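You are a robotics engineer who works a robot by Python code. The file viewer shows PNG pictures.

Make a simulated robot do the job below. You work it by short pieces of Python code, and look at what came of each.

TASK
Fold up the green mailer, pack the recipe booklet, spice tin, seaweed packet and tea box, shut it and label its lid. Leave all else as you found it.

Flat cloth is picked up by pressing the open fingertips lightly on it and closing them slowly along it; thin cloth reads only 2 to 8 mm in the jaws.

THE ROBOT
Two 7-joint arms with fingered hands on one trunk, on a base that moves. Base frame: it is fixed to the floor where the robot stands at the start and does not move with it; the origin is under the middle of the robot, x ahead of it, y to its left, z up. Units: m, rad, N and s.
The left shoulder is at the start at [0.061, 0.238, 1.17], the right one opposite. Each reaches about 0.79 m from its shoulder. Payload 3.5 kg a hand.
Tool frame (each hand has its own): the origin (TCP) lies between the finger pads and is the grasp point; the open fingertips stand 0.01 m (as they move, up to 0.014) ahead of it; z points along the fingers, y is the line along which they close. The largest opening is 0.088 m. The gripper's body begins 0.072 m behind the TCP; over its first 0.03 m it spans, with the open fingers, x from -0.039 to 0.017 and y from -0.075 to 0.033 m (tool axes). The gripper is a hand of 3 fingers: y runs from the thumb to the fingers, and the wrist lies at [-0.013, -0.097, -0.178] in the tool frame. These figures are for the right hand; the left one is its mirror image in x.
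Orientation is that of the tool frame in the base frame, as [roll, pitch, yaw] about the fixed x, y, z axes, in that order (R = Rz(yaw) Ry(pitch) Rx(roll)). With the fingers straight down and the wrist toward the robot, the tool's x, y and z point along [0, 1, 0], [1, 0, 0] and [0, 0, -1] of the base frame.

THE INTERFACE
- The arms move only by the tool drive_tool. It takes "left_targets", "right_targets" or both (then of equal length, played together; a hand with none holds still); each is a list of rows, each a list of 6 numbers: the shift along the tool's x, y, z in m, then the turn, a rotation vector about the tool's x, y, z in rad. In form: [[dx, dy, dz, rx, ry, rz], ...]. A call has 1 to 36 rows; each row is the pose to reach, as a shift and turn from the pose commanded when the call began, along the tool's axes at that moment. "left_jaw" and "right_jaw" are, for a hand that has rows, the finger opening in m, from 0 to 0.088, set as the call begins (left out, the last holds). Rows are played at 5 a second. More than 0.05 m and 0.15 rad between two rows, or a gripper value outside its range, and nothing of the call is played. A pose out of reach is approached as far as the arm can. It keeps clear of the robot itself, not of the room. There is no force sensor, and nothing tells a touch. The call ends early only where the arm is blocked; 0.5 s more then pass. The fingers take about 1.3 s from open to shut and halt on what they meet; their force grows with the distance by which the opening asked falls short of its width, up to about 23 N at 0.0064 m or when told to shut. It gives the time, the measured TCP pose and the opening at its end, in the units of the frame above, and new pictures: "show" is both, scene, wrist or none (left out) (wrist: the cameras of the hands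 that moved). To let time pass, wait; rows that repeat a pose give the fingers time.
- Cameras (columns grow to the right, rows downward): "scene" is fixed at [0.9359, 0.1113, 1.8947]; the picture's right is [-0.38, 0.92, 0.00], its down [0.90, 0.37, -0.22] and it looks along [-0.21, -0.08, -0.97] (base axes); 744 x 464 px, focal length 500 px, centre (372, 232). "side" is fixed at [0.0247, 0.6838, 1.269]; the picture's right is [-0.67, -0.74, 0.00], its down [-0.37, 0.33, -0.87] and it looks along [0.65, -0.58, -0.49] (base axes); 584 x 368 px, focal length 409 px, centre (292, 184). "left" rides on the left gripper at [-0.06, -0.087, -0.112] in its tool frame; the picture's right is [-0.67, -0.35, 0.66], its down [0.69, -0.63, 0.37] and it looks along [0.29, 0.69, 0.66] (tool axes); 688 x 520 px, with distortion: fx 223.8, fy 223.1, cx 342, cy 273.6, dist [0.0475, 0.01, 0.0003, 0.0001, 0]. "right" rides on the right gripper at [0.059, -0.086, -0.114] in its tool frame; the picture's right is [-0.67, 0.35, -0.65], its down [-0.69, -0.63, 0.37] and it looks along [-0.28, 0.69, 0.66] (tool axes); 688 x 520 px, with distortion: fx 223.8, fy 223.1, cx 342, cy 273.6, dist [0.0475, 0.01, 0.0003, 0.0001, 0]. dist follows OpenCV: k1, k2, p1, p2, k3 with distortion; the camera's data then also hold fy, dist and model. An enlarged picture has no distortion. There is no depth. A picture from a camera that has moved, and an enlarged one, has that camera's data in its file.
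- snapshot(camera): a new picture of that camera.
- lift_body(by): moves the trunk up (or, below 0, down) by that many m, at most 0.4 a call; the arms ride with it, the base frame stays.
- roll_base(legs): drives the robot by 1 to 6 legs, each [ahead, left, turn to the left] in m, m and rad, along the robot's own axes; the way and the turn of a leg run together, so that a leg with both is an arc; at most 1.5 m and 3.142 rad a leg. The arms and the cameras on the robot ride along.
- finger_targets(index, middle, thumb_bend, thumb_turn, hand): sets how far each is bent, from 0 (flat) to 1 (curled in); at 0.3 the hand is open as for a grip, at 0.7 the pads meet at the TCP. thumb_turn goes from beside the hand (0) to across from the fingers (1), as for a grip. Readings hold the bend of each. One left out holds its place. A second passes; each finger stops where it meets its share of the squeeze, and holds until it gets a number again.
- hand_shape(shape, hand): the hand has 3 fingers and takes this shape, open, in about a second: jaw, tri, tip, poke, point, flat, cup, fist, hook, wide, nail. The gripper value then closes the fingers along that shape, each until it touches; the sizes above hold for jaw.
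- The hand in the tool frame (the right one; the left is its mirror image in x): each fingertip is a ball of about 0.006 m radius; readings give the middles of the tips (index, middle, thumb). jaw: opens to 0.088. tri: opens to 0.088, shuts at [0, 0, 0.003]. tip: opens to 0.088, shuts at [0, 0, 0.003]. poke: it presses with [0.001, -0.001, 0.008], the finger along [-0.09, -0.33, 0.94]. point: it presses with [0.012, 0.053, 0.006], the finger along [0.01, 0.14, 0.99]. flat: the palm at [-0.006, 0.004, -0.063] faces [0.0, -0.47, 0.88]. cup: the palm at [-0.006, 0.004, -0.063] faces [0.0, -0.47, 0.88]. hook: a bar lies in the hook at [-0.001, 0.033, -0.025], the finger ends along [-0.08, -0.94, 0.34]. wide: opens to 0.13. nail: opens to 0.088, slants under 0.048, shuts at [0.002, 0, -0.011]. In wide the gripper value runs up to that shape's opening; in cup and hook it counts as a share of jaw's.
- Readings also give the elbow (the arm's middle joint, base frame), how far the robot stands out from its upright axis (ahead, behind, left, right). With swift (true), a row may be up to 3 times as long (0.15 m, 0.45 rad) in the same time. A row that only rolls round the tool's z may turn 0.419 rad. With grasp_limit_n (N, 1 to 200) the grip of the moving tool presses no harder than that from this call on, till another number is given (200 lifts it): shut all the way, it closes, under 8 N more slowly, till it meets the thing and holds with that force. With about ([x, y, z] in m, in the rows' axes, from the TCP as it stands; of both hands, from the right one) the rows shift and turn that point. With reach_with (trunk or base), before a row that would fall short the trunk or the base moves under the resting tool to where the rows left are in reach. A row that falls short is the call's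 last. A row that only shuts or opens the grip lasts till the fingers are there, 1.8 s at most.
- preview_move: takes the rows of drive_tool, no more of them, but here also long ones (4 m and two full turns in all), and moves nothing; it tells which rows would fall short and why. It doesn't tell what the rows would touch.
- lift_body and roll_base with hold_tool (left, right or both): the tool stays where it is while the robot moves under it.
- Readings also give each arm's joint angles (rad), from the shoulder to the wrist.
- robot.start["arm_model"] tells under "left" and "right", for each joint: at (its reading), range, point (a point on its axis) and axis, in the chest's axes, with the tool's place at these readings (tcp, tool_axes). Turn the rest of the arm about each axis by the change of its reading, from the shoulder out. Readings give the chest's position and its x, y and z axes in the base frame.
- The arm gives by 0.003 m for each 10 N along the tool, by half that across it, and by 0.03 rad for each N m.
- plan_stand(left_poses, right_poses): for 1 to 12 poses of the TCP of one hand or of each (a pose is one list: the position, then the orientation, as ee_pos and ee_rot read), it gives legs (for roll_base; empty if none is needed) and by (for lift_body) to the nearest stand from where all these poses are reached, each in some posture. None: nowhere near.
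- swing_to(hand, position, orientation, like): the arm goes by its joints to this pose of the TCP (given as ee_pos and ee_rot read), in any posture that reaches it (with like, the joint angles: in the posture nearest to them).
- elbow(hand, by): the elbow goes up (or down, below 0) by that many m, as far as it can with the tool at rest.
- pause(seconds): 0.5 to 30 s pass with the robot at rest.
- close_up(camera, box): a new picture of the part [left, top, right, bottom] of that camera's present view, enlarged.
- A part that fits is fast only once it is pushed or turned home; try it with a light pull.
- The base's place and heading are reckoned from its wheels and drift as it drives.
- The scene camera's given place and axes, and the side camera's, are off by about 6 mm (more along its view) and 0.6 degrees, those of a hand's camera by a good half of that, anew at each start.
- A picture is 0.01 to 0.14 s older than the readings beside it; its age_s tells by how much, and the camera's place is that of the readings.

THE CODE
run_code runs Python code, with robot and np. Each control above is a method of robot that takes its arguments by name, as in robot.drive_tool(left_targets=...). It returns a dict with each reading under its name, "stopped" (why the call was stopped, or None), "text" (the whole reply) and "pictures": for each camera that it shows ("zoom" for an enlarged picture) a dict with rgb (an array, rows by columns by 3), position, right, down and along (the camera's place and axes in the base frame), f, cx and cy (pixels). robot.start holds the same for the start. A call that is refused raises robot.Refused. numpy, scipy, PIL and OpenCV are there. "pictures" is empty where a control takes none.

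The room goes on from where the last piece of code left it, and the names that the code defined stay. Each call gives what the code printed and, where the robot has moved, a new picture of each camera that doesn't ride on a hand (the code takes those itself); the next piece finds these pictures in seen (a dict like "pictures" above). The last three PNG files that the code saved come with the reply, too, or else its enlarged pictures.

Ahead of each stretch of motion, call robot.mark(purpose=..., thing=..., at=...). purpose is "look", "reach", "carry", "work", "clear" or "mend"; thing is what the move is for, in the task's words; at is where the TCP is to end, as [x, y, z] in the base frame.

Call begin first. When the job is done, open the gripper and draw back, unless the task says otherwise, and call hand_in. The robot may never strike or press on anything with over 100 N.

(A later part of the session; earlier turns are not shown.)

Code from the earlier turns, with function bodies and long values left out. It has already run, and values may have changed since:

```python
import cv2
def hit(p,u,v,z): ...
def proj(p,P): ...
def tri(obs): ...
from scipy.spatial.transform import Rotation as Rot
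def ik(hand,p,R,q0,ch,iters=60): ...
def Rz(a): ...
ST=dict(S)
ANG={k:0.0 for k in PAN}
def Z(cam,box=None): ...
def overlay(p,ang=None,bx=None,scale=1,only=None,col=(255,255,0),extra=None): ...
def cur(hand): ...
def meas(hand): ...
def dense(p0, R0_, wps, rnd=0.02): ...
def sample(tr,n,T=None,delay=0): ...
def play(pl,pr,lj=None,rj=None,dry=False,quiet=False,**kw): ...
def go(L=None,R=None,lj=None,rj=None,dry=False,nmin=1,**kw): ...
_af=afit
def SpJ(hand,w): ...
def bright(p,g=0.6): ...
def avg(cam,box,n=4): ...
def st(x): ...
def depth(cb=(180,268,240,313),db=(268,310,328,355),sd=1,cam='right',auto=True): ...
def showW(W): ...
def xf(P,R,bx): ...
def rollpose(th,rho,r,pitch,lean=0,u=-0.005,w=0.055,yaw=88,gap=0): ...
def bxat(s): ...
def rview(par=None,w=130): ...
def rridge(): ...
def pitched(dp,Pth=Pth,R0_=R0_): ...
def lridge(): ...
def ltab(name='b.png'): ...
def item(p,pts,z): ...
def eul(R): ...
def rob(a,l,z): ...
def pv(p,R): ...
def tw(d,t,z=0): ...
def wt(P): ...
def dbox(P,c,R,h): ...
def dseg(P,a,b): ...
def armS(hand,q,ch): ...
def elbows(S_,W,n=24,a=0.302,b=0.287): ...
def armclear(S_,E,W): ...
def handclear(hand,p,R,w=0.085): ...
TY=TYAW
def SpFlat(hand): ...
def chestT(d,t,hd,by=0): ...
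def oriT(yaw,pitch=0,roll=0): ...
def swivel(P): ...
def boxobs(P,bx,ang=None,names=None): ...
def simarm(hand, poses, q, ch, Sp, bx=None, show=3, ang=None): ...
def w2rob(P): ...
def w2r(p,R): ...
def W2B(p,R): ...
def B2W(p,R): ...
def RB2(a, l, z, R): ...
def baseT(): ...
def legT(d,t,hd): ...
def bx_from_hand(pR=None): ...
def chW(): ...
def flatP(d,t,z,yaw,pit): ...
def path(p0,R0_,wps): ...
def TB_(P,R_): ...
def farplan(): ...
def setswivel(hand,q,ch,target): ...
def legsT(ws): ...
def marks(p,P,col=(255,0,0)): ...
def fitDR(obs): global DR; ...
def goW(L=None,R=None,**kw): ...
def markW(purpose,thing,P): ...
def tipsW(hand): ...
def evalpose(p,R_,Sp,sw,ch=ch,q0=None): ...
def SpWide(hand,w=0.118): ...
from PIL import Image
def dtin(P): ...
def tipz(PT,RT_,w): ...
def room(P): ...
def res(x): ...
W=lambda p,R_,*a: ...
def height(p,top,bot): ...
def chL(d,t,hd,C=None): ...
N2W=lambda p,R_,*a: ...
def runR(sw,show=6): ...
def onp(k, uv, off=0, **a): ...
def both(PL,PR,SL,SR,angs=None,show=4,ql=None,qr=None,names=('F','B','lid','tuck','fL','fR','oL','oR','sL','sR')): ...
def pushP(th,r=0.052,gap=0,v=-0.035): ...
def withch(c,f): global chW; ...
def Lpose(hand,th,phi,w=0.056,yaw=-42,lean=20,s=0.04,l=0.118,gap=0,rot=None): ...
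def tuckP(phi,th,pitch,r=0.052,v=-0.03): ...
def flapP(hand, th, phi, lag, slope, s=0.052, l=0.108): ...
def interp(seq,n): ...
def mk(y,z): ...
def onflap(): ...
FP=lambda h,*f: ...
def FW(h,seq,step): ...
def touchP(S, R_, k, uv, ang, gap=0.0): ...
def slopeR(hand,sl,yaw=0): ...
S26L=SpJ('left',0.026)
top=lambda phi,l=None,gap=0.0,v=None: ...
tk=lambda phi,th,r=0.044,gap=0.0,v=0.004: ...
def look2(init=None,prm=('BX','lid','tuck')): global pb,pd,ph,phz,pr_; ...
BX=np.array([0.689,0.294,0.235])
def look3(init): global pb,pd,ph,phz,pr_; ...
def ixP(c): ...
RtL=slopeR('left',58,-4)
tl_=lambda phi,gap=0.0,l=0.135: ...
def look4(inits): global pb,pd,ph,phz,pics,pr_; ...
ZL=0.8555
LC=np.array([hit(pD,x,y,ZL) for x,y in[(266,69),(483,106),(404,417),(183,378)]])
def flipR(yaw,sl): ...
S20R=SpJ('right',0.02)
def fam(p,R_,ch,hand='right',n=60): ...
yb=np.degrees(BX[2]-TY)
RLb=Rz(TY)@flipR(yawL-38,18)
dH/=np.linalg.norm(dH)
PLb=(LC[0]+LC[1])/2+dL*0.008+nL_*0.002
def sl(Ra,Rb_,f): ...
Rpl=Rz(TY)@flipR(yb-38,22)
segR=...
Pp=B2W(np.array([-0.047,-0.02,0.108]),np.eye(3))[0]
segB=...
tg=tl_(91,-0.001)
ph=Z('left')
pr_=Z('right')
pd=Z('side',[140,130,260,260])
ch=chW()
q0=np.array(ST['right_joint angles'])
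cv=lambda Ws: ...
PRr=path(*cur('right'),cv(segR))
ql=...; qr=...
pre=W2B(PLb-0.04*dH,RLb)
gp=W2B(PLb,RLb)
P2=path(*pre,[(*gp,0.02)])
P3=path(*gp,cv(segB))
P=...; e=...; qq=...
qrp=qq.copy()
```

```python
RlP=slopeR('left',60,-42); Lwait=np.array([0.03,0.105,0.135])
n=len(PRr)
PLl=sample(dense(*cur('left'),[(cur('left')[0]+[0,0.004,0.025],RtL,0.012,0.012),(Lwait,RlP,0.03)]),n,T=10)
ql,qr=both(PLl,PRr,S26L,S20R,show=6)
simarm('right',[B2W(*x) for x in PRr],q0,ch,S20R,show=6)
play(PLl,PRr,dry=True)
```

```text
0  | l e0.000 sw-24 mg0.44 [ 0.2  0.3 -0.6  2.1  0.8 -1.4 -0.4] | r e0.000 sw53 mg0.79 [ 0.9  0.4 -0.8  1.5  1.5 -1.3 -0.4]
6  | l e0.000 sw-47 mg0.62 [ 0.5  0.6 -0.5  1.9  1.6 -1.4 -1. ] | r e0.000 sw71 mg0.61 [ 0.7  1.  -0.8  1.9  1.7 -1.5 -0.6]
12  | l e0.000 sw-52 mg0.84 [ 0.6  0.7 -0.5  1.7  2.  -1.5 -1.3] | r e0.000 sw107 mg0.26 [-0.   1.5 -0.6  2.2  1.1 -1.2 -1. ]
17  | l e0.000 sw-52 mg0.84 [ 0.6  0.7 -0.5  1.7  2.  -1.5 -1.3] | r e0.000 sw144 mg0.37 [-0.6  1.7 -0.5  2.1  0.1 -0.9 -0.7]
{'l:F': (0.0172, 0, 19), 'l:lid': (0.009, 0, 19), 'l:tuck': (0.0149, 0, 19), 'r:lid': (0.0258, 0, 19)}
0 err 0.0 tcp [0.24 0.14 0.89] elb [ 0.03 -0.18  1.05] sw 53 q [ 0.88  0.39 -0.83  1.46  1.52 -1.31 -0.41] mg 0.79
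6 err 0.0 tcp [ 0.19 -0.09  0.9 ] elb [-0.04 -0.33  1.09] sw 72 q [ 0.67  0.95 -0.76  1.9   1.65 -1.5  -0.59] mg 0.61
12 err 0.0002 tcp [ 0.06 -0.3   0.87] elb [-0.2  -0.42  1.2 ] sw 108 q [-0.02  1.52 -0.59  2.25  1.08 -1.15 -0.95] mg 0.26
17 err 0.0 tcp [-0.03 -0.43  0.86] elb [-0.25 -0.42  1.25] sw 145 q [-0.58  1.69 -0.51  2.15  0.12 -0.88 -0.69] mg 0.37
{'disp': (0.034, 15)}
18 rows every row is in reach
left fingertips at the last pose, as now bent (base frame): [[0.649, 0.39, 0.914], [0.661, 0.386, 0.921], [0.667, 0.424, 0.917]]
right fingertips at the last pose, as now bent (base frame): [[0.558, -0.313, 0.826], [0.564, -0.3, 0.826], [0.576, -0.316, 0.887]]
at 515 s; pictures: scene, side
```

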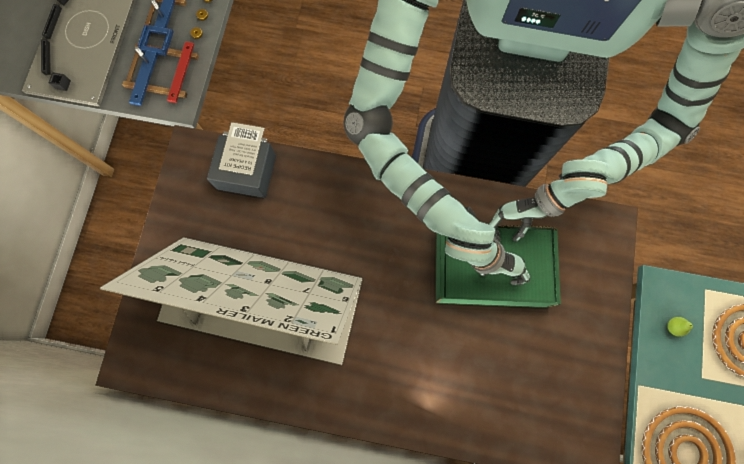

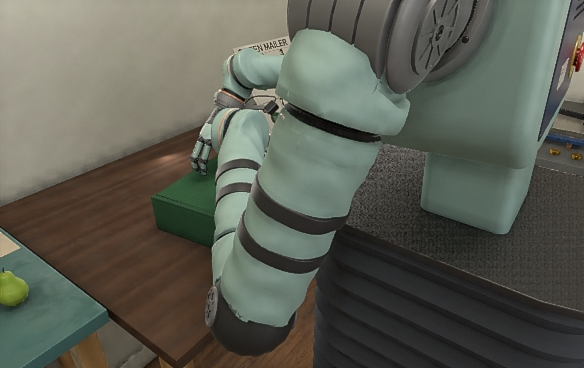

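```python
markW('reach','label',PLb-0.04*dH)
r=play(PLl,PRr,rj=0.02)
pr_=Z('right'); pb=Z('scene',[400,200,600,325]); pl_=Z('scene',[180,90,340,210])
Image.fromarray(bright(pr_,0.8)).save('/tmp/a.png'); Image.fromarray(bright(pb,0.7)).save('/tmp/b.png'); Image.fromarray(pl_['rgb']).save('/tmp/c.png')
```

```text
18 rows; clock 520.1
left tcp [0.0318 0.1033 0.1366] err mm [ 1.8 -1.7  1.6] rad [ 0.001 -0.006  0.004] open 0.0239 bend [0.58, 0.58, 0.6, 1.0] 
    tips [[0.017, 0.0905, 0.1314], [0.026, 0.0822, 0.1383], [0.0458, 0.1157, 0.1346]] 
    q [0.579, 0.698, -0.473, 1.686, 1.965, -1.55, -1.265] elb [-0.183  0.409  0.253]
right tcp [-0.3109 -0.535   0.0734] err mm [ 3.  -0.9  0.8] rad [0.002 0.002 0.005] open 0.0197 bend [0.61, 0.61, 0.61, 1.0] 
    tips [[-0.3149, -0.5375, 0.0567], [-0.3061, -0.5269, 0.0571], [-0.3051, -0.5404, 0.0885]] 
    q [-0.579, 1.716, -0.511, 2.162, 0.127, -0.881, -0.677] elb [-0.524 -0.491  0.472]
at 520 s; pictures: scene, side, a.png, b.png, c.png
```

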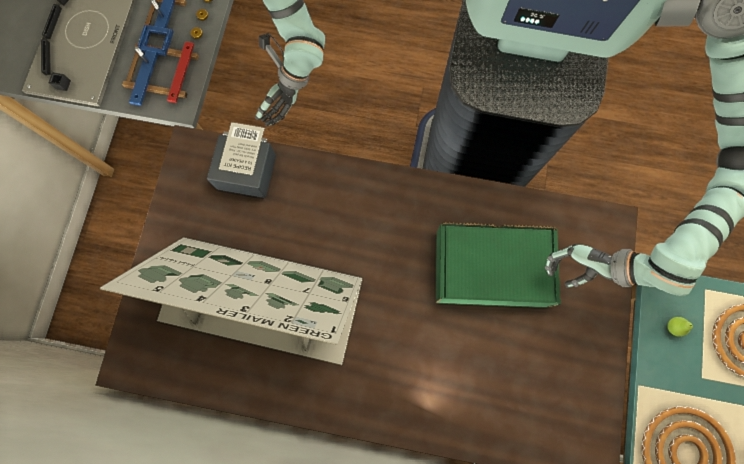

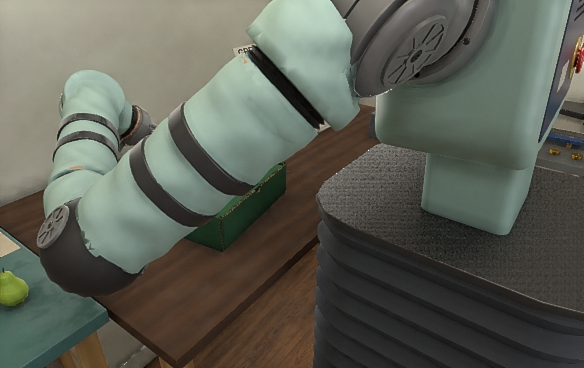

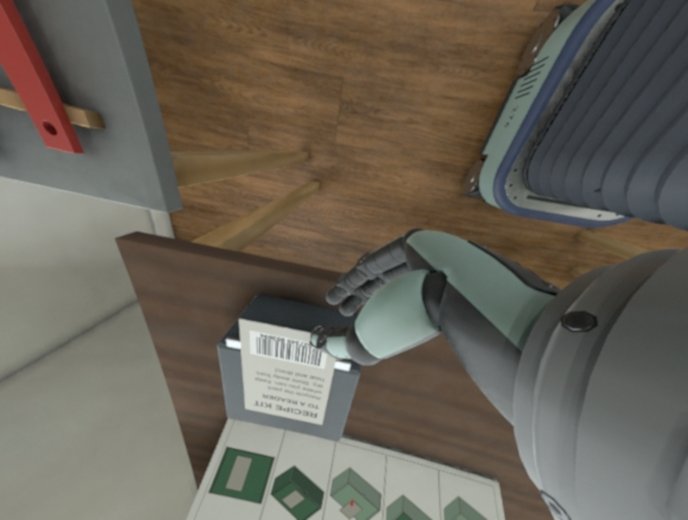

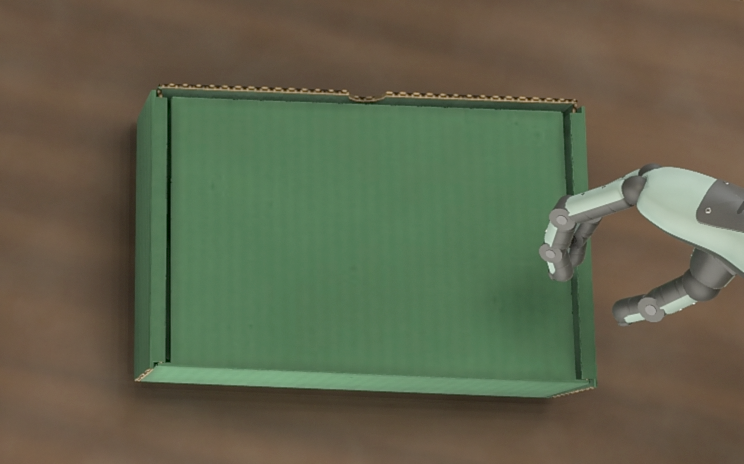

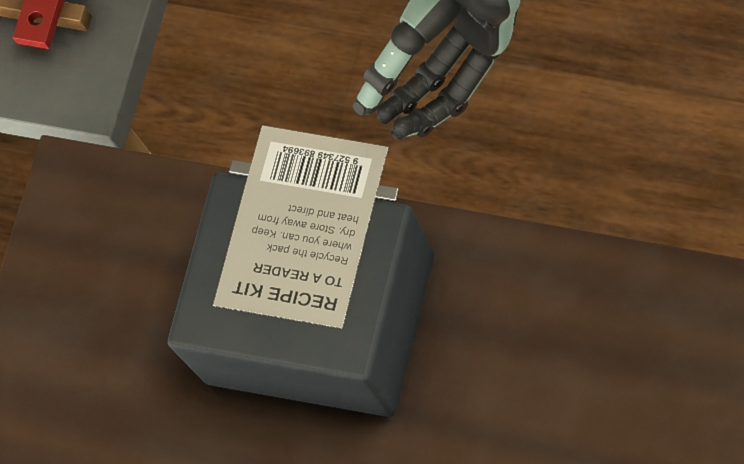

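```python
prz=Z('right',[200,270,400,450]); 
LCw=np.array(LC); print(LCw.shape, wt(LCw).round(4))
tp=tipsW('right'); print(wt(np.array(tp)).round(4))
def mk_(p,P,s=1):
    im=cv2.resize(p['rgb'],None,fx=s,fy=s,interpolation=cv2.INTER_CUBIC)
    for q in proj(p,np.array(P))*s: cv2.drawMarker(im,(int(round(q[0])),int(round(q[1]))),(255,0,0),cv2.MARKER_CROSS,9,1)
    return im
Image.fromarray(mk_(prz,np.vstack([LCw,tp]),1.5)).save('/tmp/a.png'); Image.fromarray(mk_(pl_,np.vstack([LCw,tp]),1.5)).save('/tmp/b.png')
print(proj(prz,np.vstack([LCw,tp]))*1.5); print(proj(pl_,np.vstack([LCw,tp]))*1.5)
```

```text
(4, 3) [[-0.0019 -0.4927  0.8555]
 [-0.0024 -0.4164  0.8555]
 [ 0.1114 -0.416   0.8555]
 [ 0.1118 -0.4921  0.8555]]
[[-0.6267 -0.4167  0.8396]
 [-0.6173 -0.4066  0.8399]
 [-0.6171 -0.4203  0.8714]]
[[ 250.2212  215.0516]
 [ 700.1344  309.991 ]
 [ 615.7742  671.9477]
 [ 282.6998  597.9205]
 [ -80.3285 3629.9622]
 [-168.055  3668.347 ]
 [  88.0748 2964.7066]]
[[  392.7555   188.0445]
 [  582.6321   220.4198]
 [  513.5065   492.5471]
 [  320.1298   458.4219]
 [  920.7244 -1049.1801]
 [  938.4943 -1029.0017]
 [  900.5198 -1095.351 ]]
at 520 s; pictures: a.png, b.png
```

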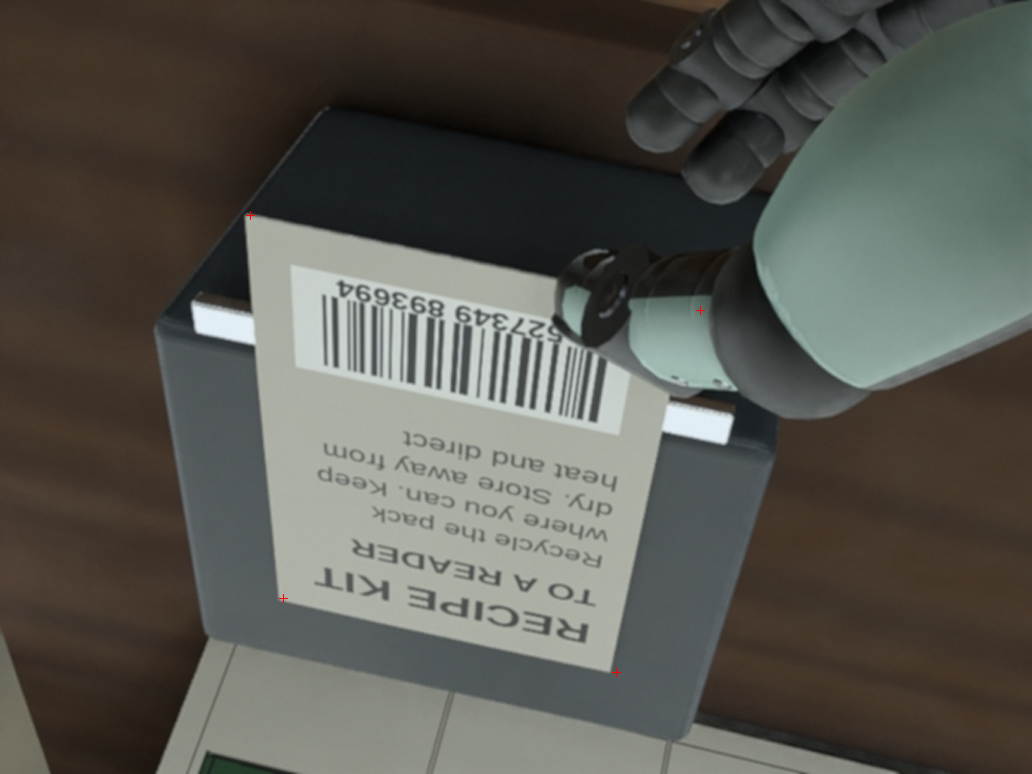

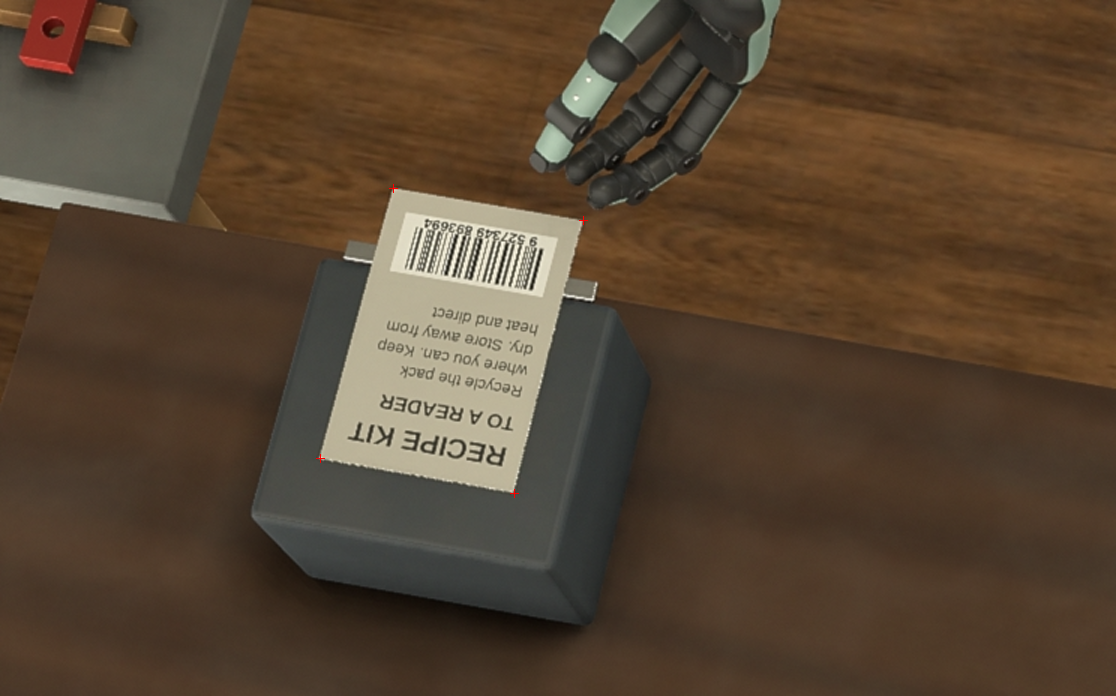

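```python
tpw=np.array([tw(*t) for t in tipsW('right')]); print(tipsW('right'))
print(proj(pl_,tpw)*1.5, proj(prz,tpw)*1.5)
ob={'nearR':((246,214),(392,188)),'farL':((611,673),(515,493)),'farR':((279,600),(320,459)),'barRfront':((193,302),(347,241)),'barLfront':((732,415),(597,282))}
for k,(a,b) in ob.items():
    X,e=tri([(prz,a[0]/1.5,a[1]/1.5),(pl_,b[0]/1.5,b[1]/1.5)]); print(k,wt(X).round(4),np.round(e,4), wt(hit(prz,a[0]/1.5,a[1]/1.5,ZL)).round(4))
Image.fromarray(mk_(pl_,tpw,1.5)[0:400,350:850]).resize((1000,800)).save('/tmp/b.png')
pm,Rm=B2W(*meas('right')); pc,Rc=B2W(*cur('right')); print('err table',(wt(pm)-wt(pc)).round(4))
```

```text
[[-0.0262 -0.4315  0.8396]
 [-0.0191 -0.4197  0.8399]
 [-0.0161 -0.433   0.8714]]
[[568.2947 176.4073]
 [592.8214 197.4112]
 [540.205  163.0167]] [[646.3503 119.3734]
 [708.2595 168.2538]
 [589.6954 300.4419]]
nearR [-0.002  -0.4932  0.8555] [0.0002 0.0002] [-0.002  -0.4934  0.8555]
farL [ 0.1116 -0.4162  0.8556] [0.0008 0.0008] [ 0.1123 -0.417   0.8555]
farR [ 0.112  -0.4924  0.8558] [0.0004 0.0004] [ 0.113  -0.493   0.8555]
barRfront [ 0.0228 -0.505   0.8549] [0.0001 0.0001] [ 0.0221 -0.5047  0.8555]
barLfront [ 0.0215 -0.4058  0.8547] [0.0008 0.0008] [ 0.0209 -0.4067  0.8555]
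err table [ 0.0031 -0.0004  0.0008]
at 520 s; pictures: b.png
```

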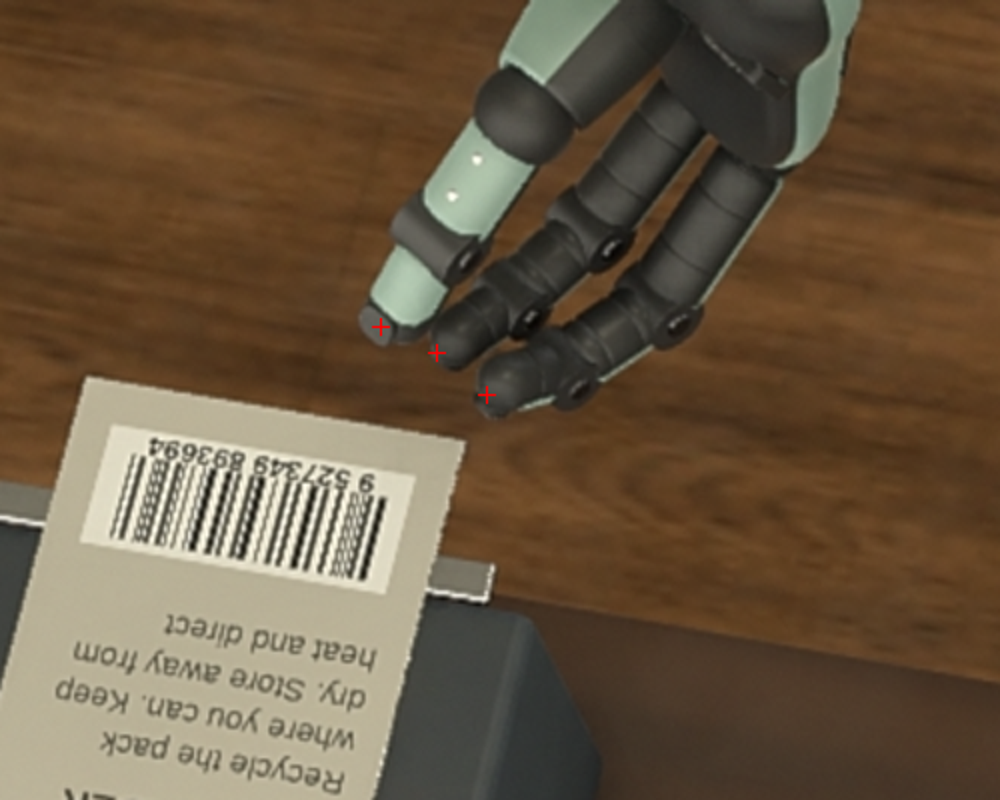

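```python
PG=tw(0.0045,-0.4535,0.8548)
markW('reach','label',PG)
r=goW(R=[(PG,RLb,0.018)],quiet=True)
print(tipsW('right'))
r=goW(R=[(PG,RLb,0.02)],rj=0.0,grasp_limit_n=15)
print(tipsW('right'))
prz=Z('right',[200,250,420,450]); pl_=Z('scene',[200,100,320,190])
Image.fromarray(bright(prz,0.8)).save('/tmp/a.png'); Image.fromarray(pl_['rgb']).save('/tmp/b.png')
```

```text
[[ 0.0049 -0.4573  0.839 ]
 [ 0.012  -0.4455  0.8393]
 [ 0.015  -0.4588  0.8708]]
1 rows; clock 522.5
left tcp [0.0319 0.1033 0.1365] err mm [ 1.9 -1.7  1.5] rad [ 0.001 -0.006  0.004] open 0.0239 bend [0.58, 0.58, 0.6, 1.0] 
    tips [[0.0171, 0.0906, 0.1313], [0.0261, 0.0822, 0.1382], [0.0459, 0.1158, 0.1345]] 
    q [0.579, 0.698, -0.473, 1.686, 1.965, -1.55, -1.265] elb [-0.178  0.41   0.254]
right tcp [-0.2839 -0.5648  0.0729] err mm [ 3.9 -1.   1. ] rad [0.002 0.002 0.005] open 0.0 bend [0.7, 0.71, 0.7, 1.0] 
    tips [[-0.2853, -0.5722, 0.0706], [-0.2763, -0.5593, 0.068], [-0.2821, -0.5668, 0.0784]] 
    q [-0.464, 1.707, -0.538, 2.053, 0.225, -0.773, -0.815] elb [-0.515 -0.494  0.467]
[[ 0.0081 -0.4615  0.8534]
 [ 0.0151 -0.4475  0.8508]
 [ 0.0105 -0.4556  0.8613]]
at 522 s; pictures: scene, side, a.png, b.png
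```

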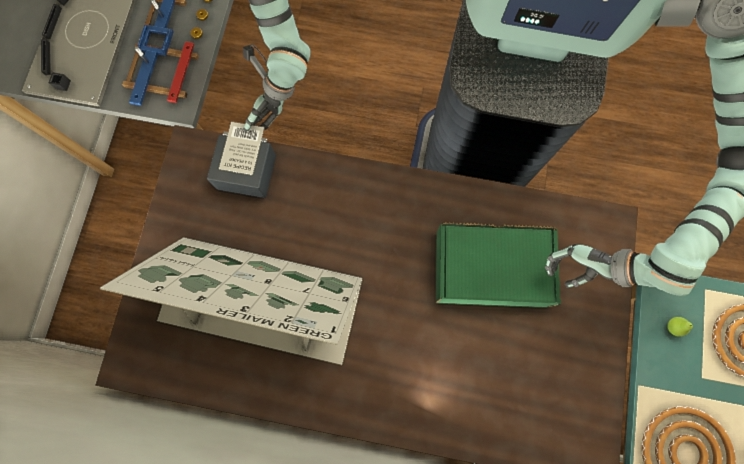

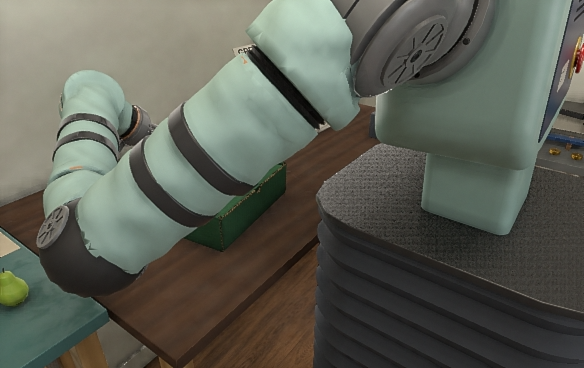

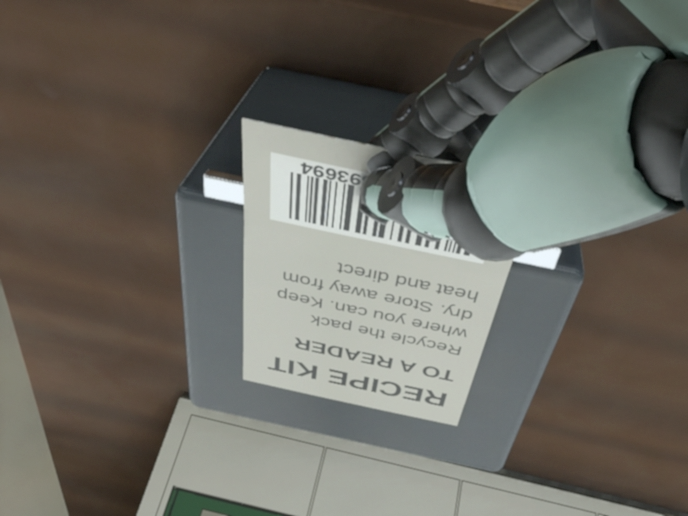

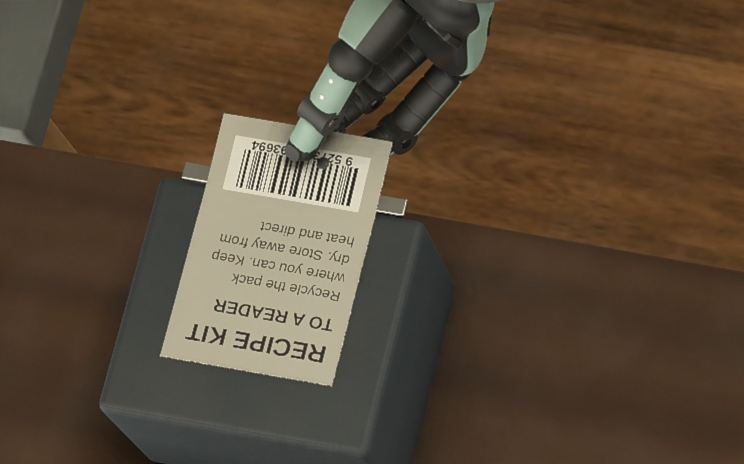

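```python
PG1=tw(0.0065,-0.4535,0.880)
markW('work','label: peel it off the dispenser',PG1)
r=goW(R=[(PG1,RLb,0.006)])
print(tipsW('right'))
prz=Z('right',[180,250,420,470]); pl_=Z('scene',[190,90,320,190])
Image.fromarray(bright(prz,0.8)).save('/tmp/a.png'); Image.fromarray(pl_['rgb']).save('/tmp/b.png')
```

```text
5 rows; clock 523.9
left tcp [0.032  0.1033 0.1364] err mm [ 2.  -1.7  1.4] rad [ 0.001 -0.006  0.004] open 0.0239 bend [0.58, 0.58, 0.6, 1.0] 
    tips [[0.0172, 0.0905, 0.1312], [0.0262, 0.0822, 0.1381], [0.046, 0.1157, 0.1344]] 
    q [0.579, 0.698, -0.473, 1.686, 1.965, -1.55, -1.265] elb [-0.178  0.41   0.254]
right tcp [-0.2842 -0.5643  0.0977] err mm [ 1.5 -0.3  0.6] rad [0.003 0.003 0.005] open 0.0 bend [0.71, 0.71, 0.7, 1.0] 
    tips [[-0.2861, -0.5701, 0.0952], [-0.276, -0.5596, 0.0939], [-0.2825, -0.5663, 0.1032]] 
    q [-0.529, 1.838, -0.501, 2.11, 0.204, -0.757, -0.695] elb [-0.499 -0.492  0.504]
[[ 0.007  -0.4596  0.8781]
 [ 0.0155 -0.4477  0.8768]
 [ 0.0101 -0.4552  0.886 ]]
at 524 s; pictures: scene, side, a.png, b.png
```

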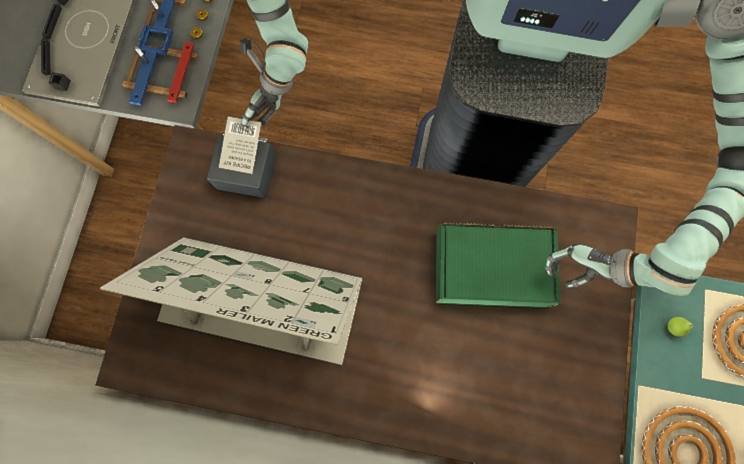

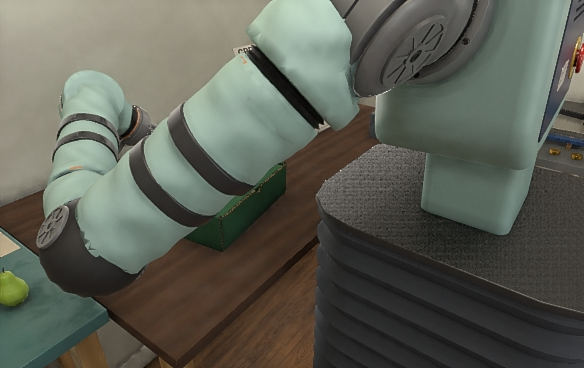

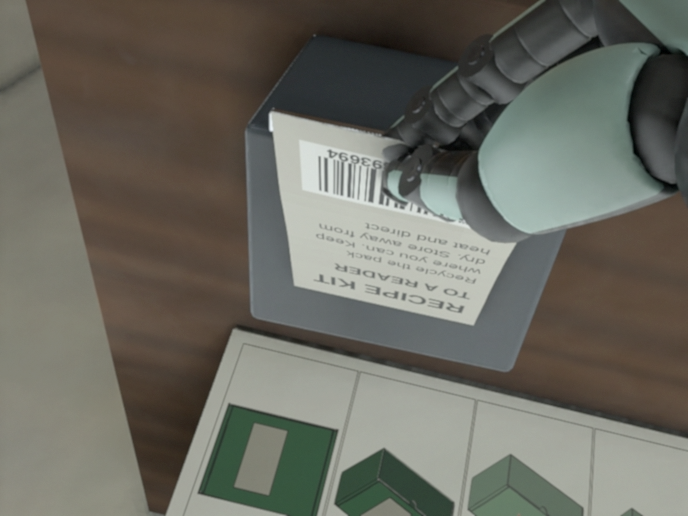

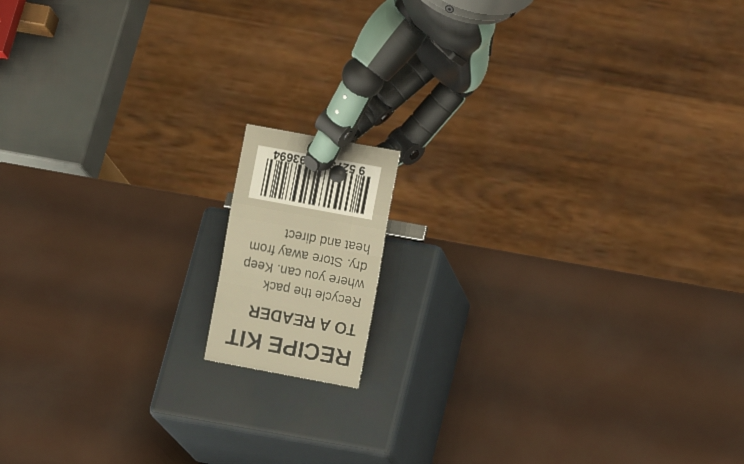

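```python
from scipy.optimize import least_squares
LK={'nR':(-0.057,-0.038),'nL':(-0.057,0.038),'fL':(0.057,0.038),'fR':(0.057,-0.038)}
def fitlab(obs,x0):
    def f(x):
        R_=Rot.from_rotvec(x[3:]).as_matrix(); return np.concatenate([(proj(p,(x[:3]+R_@np.r_[LK[k],0])[None])[0]-np.array(uv))/p['f']*np.linalg.norm(x[:3]-p['position'])*1000 for p,k,uv in obs])
    s=least_squares(f,x0); R_=Rot.from_rotvec(s.x[3:]).as_matrix()
    print('res mm',np.abs(s.fun).max().round(2),'rpy',(Rot.from_matrix(Rz(-TY)@R_).as_euler('xyz',degrees=True)).round(1)); 
    for k in LK: print(k,wt(s.x[:3]+R_@np.r_[LK[k],0]).round(4))
    return s.x[:3],R_
x0=np.r_[tw(0.055,-0.454,0.87),Rot.from_matrix(Rz(TY)).as_rotvec()]
lp,lR=fitlab([(prz,'nR',(272,111)),(prz,'fR',(294,286)),(prz,'fL',(473,325)),(pl_,'nR',(246,124)),(pl_,'nL',(400,151)),(pl_,'fL',(358,388)),(pl_,'fR',(205,359))],x0)
pm,Rm=B2W(*meas('right')); print('in tool',(Rm.T@(lp-pm)).round(4),'normal',(Rm.T@lR[:,2]).round(3))
print([ (lR.T@(tw(*t)-lp)).round(4) for t in tipsW('right')])
```

```text
res mm 1.27 rpy [-0.3 14.6 -0.4]
nR [-0.002  -0.4932  0.8847]
nL [-0.0017 -0.4172  0.8843]
fL [ 0.1087 -0.4179  0.8555]
fR [ 0.1083 -0.4939  0.8559]
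in tool [-0.0259 -0.0016  0.0386] normal [-0.156 -0.981 -0.115]
[array([-0.0468, -0.0043, -0.0039]), array([-0.0383,  0.0076, -0.003 ]), array([-0.0458,  0.0001,  0.0045])]
at 524 s; pictures: none, as the robot has not moved
```

```python
RmidL=Rz(TY)@flipR(-34,20)
segC=[(tw(0.008,-0.4535,0.912),RLb,0.012,0.015),(tw(0.115,-0.33,0.915),RLb,0.04,0.06),(tw(0.165,-0.13,0.925),RmidL,0.046)]
PRc=path(*cur('right'),cv(segC)); ch=chW(); print(len(PRc))
simarm('right',[B2W(*x) for x in PRc],np.array(ST['right_joint angles']),ch,S20R,show=3)
play(None,PRc,dry=True)
# label corners against the board
pmr=(Rm.T@(lp-pm),Rm.T@lR)
wl_=9
for p,R_ in PRc:
    p,R_=B2W(p,R_); C=np.array([p+R_@(pmr[0]+pmr[1]@np.r_[LK[k],0]) for k in LK]); o=room(C); wl_=min(wl_,o['board'].min() if 'board' in o else 9)
print(wl_,list(o))
```

```text
13
0 err 0.0 tcp [ 0.01 -0.45  0.89] elb [-0.21 -0.41  1.3 ] sw 148 q [-0.54  1.87 -0.49  2.12  0.2  -0.75 -0.66] mg 0.39
3 err 0.0001 tcp [ 0.03 -0.43  0.91] elb [-0.2  -0.41  1.3 ] sw 142 q [-0.53  1.9  -0.4   2.21  0.39 -0.85 -0.74] mg 0.31
6 err 0.0001 tcp [ 0.1  -0.34  0.91] elb [-0.21 -0.41  1.17] sw 99 q [-0.06  1.43 -0.46  2.26  0.84 -1.45 -1.07] mg 0.25
9 err 0.0001 tcp [ 0.14 -0.22  0.92] elb [-0.13 -0.36  1.07] sw 70 q [ 0.29  1.02 -0.65  2.29  1.02 -2.05 -0.88] mg 0.23
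12 err 0.0 tcp [ 0.17 -0.13  0.92] elb [-0.08 -0.29  1.02] sw 54 q [ 0.47  0.72 -0.76  2.2   1.15 -2.41 -0.68] mg 0.31
{'disp': (0.021, 0)}
13 rows every row is in reach
right fingertips at the last pose, as now bent (base frame): [[0.687, 0.015, 0.925], [0.692, 0.029, 0.923], [0.691, 0.02, 0.932]]
0.06572051004864521 ['board', 'foot', 'strut', 'wall', 'disp']
at 524 s; pictures: scene, side
```

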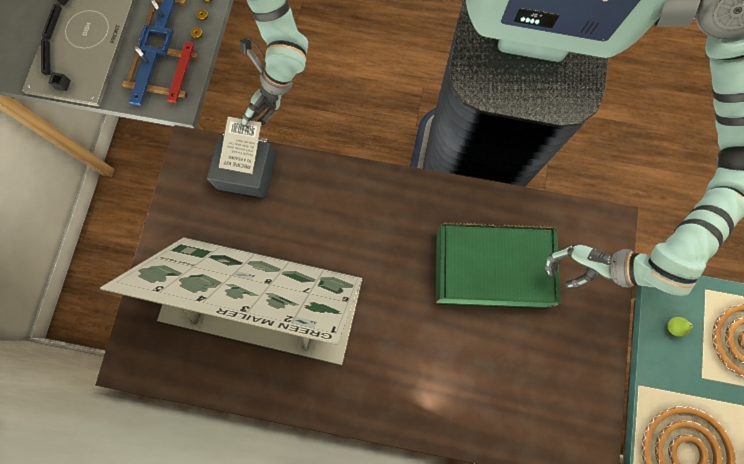

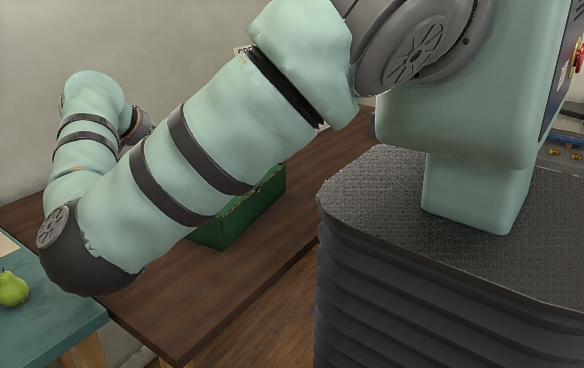

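```python
PG2=tw(0.009,-0.452,0.912)
markW('carry','label',PG2)
r=goW(R=[(PG2,RLb,0.009)],quiet=True)
print(tipsW('right'),ST['right_opening'] if 'right_opening' in ST else '')
prz=Z('right',[180,250,420,470]); pl_=Z('scene',[190,85,320,185])
Image.fromarray(bright(prz,0.8)).save('/tmp/a.png'); Image.fromarray(pl_['rgb']).save('/tmp/b.png')
```

```text
[[ 0.0104 -0.4575  0.912 ]
 [ 0.019  -0.4453  0.9118]
 [ 0.0141 -0.4553  0.9192]] 0.0
at 525 s; pictures: scene, side, a.png, b.png
```

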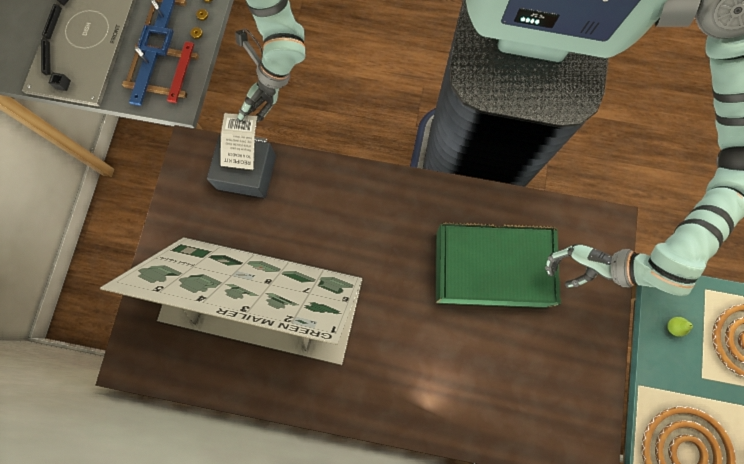

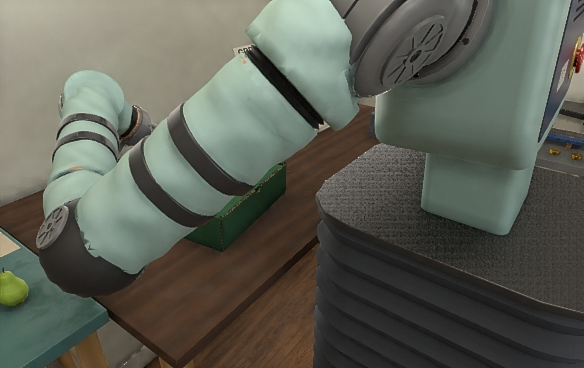

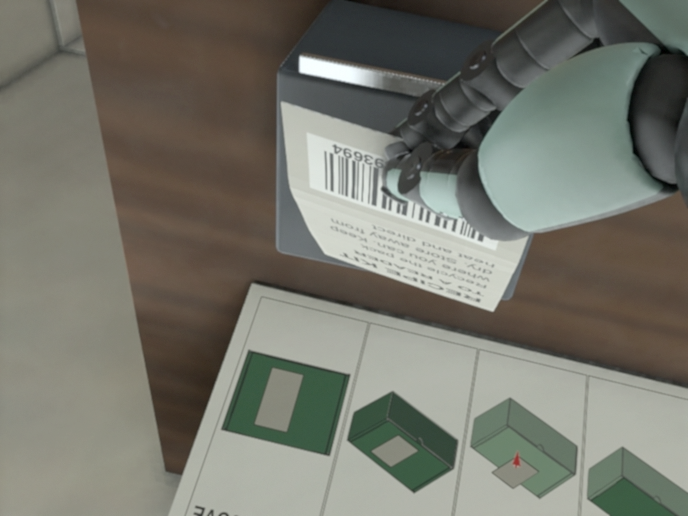

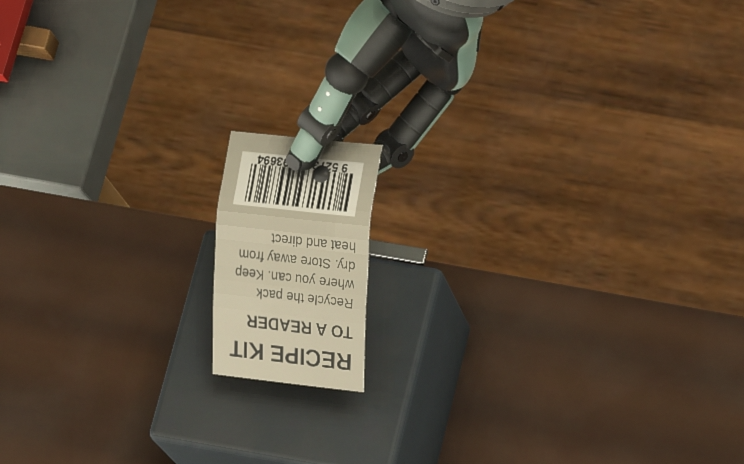

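```python
ob={'nR':((281,101),(231,131)),'k1R':((289,186),(217,210)),'fR':((327,257),(213,375)),'fL':((494,311),(364,392))}
LP={}
for k,(a,b) in ob.items():
    X,e=tri([(prz,*a),(pl_,*b)]); LP[k]=X; print(k,wt(X).round(4),np.round(e,4))
print(np.linalg.norm(LP['nR']-LP['k1R']),np.linalg.norm(LP['fR']-LP['k1R']),np.linalg.norm(LP['fR']-LP['fL']))
z1=Z('scene',[212,108,272,176]); z2=Z('right',[265,280,375,390])
Image.fromarray(z1['rgb']).save('/tmp/a.png'); Image.fromarray(bright(z2,1.0)).save('/tmp/b.png')
```

```text
nR [ 0.0025 -0.4916  0.9106] [0.0005 0.0005]
k1R [ 0.0399 -0.4904  0.9048] [0.0006 0.0006]
fR [ 0.1093 -0.4835  0.8736] [0.0003 0.0003]
fL [ 0.1075 -0.4089  0.8831] [0.0008 0.0008]
0.037835623920322844 0.07643331501297544 0.07514896344232977
at 525 s; pictures: a.png, b.png
```

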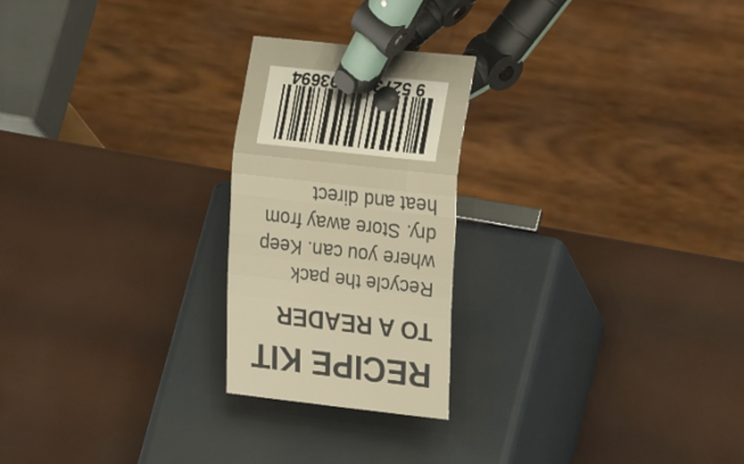

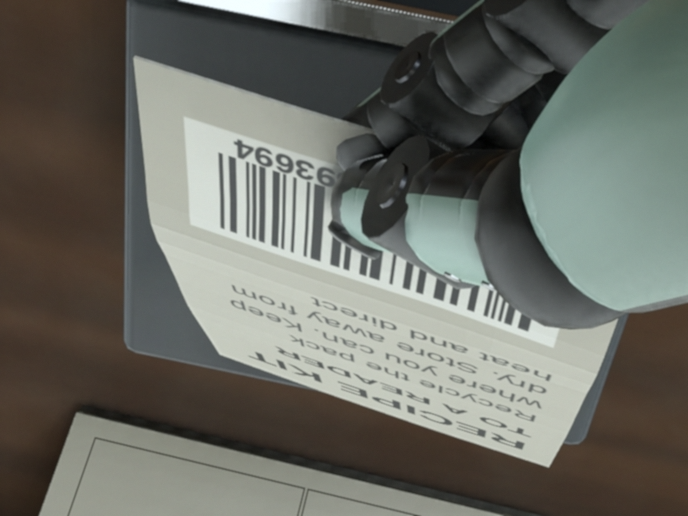

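```python
pb=Z('scene',[400,200,600,325]); pd=Z('side',[170,140,310,270]); ph=Z('left')
_af([pb,pd,ph],['BX'],scales=(3,1.5,1.0),panels=['F','B','oL','oR','sL','sR'])
print(BX)
Image.fromarray(overlay({**pb,'rgb':bright(pb,0.7)},only=['lid','F','B','sL','sR'],scale=1.5)).save('/tmp/a.png')
pm,Rm=B2W(*meas('right')); LT={k:Rm.T@(v-pm) for k,v in LP.items()}
wv=LT['fL']-LT['fR']; wv/=np.linalg.norm(wv); LT['nL']=LT['nR']+0.076*wv; LT['k1L']=LT['k1R']+0.076*wv
fc=(LT['fL']+LT['fR'])/2; nc=(LT['nL']+LT['nR'])/2; print('centre offsets along width',fc@wv,nc@wv)
def Rplace(theta):
    # box-frame tool orientation: label's width axis along v; theta = extra pitch
    up=Rm.T@np.array([0,0,1.]); up-=wv*(up@wv); up/=np.linalg.norm(up); M=np.array([np.cross(wv,up),wv,up])
    return Rot.from_euler('y',theta,degrees=True).as_matrix()@M
S0R=SpJ('right',0.0)
for th in (0,5,10,15,20):
    R_=Rplace(th); low0=((S0R[:,:3]@R_.T)[:,2]-S0R[:,3]).min(); low=((S20R[:,:3]@R_.T)[:,2]-S20R[:,3]).min()
    q=np.array([0.68,0.01,-1.01,1.64,1.01,-2.56,-0.48]); q,e,P=ik('right',*B2W(np.array([-0.045,-0.015,0.108]),R_),q,ch)
    print(th,'z',R_[:,2].round(2),'low',low0.round(4),low.round(4),'far',(R_@fc).round(4),'near',(R_@nc).round(4),q.round(2),e.round(4),'wrist',(R_@[-0.013,-0.097,-0.178]).round(3))
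```

```text
inliers 239 / 370 DR [-0.0049  0.0073  0.0067] BX [0.6702 0.2934 0.3544] {}
[0.6702 0.2934 0.3544]
centre offsets along width -0.0006404437004463355 -0.0010504866351678745
0 z [ 0.74 -0.63 -0.24] low -0.0308 -0.0348 far [ 0.0969 -0.0006 -0.0357] near [-0.01   -0.0011  0.0016] [ 0.7  -0.08 -1.07  1.49  0.95 -2.66 -0.42] 0.0001 wrist [-0.099  0.115  0.135]
5 z [ 0.71 -0.63 -0.3 ] low -0.0292 -0.033 far [ 0.0935 -0.0006 -0.0441] near [-0.0099 -0.0011  0.0025] [ 0.69 -0.11 -1.    1.46  1.02 -2.73 -0.44] 0.0001 wrist [-0.087  0.115  0.143]
10 z [ 0.68 -0.63 -0.36] low -0.0274 -0.031 far [ 0.0893 -0.0006 -0.052 ] near [-0.0096 -0.0011  0.0033] [ 0.67 -0.16 -0.92  1.43  1.07 -2.81 -0.47] 0.0002 wrist [-0.074  0.115  0.15 ]
15 z [ 0.65 -0.63 -0.42] low -0.0255 -0.0289 far [ 0.0844 -0.0006 -0.0596] near [-0.0093 -0.0011  0.0042] [ 0.59 -0.26 -0.77  1.38  0.92 -2.82 -0.64] 0.0001 wrist [-0.061  0.115  0.156]
20 z [ 0.61 -0.63 -0.47] low -0.0234 -0.0265 far [ 0.0789 -0.0006 -0.0667] near [-0.0089 -0.0011  0.005 ] [ 0.56 -0.35 -0.65  1.33  0.81 -2.83 -0.77] 0.0001 wrist [-0.047  0.115  0.16 ]
at 525 s; pictures: a.png
```

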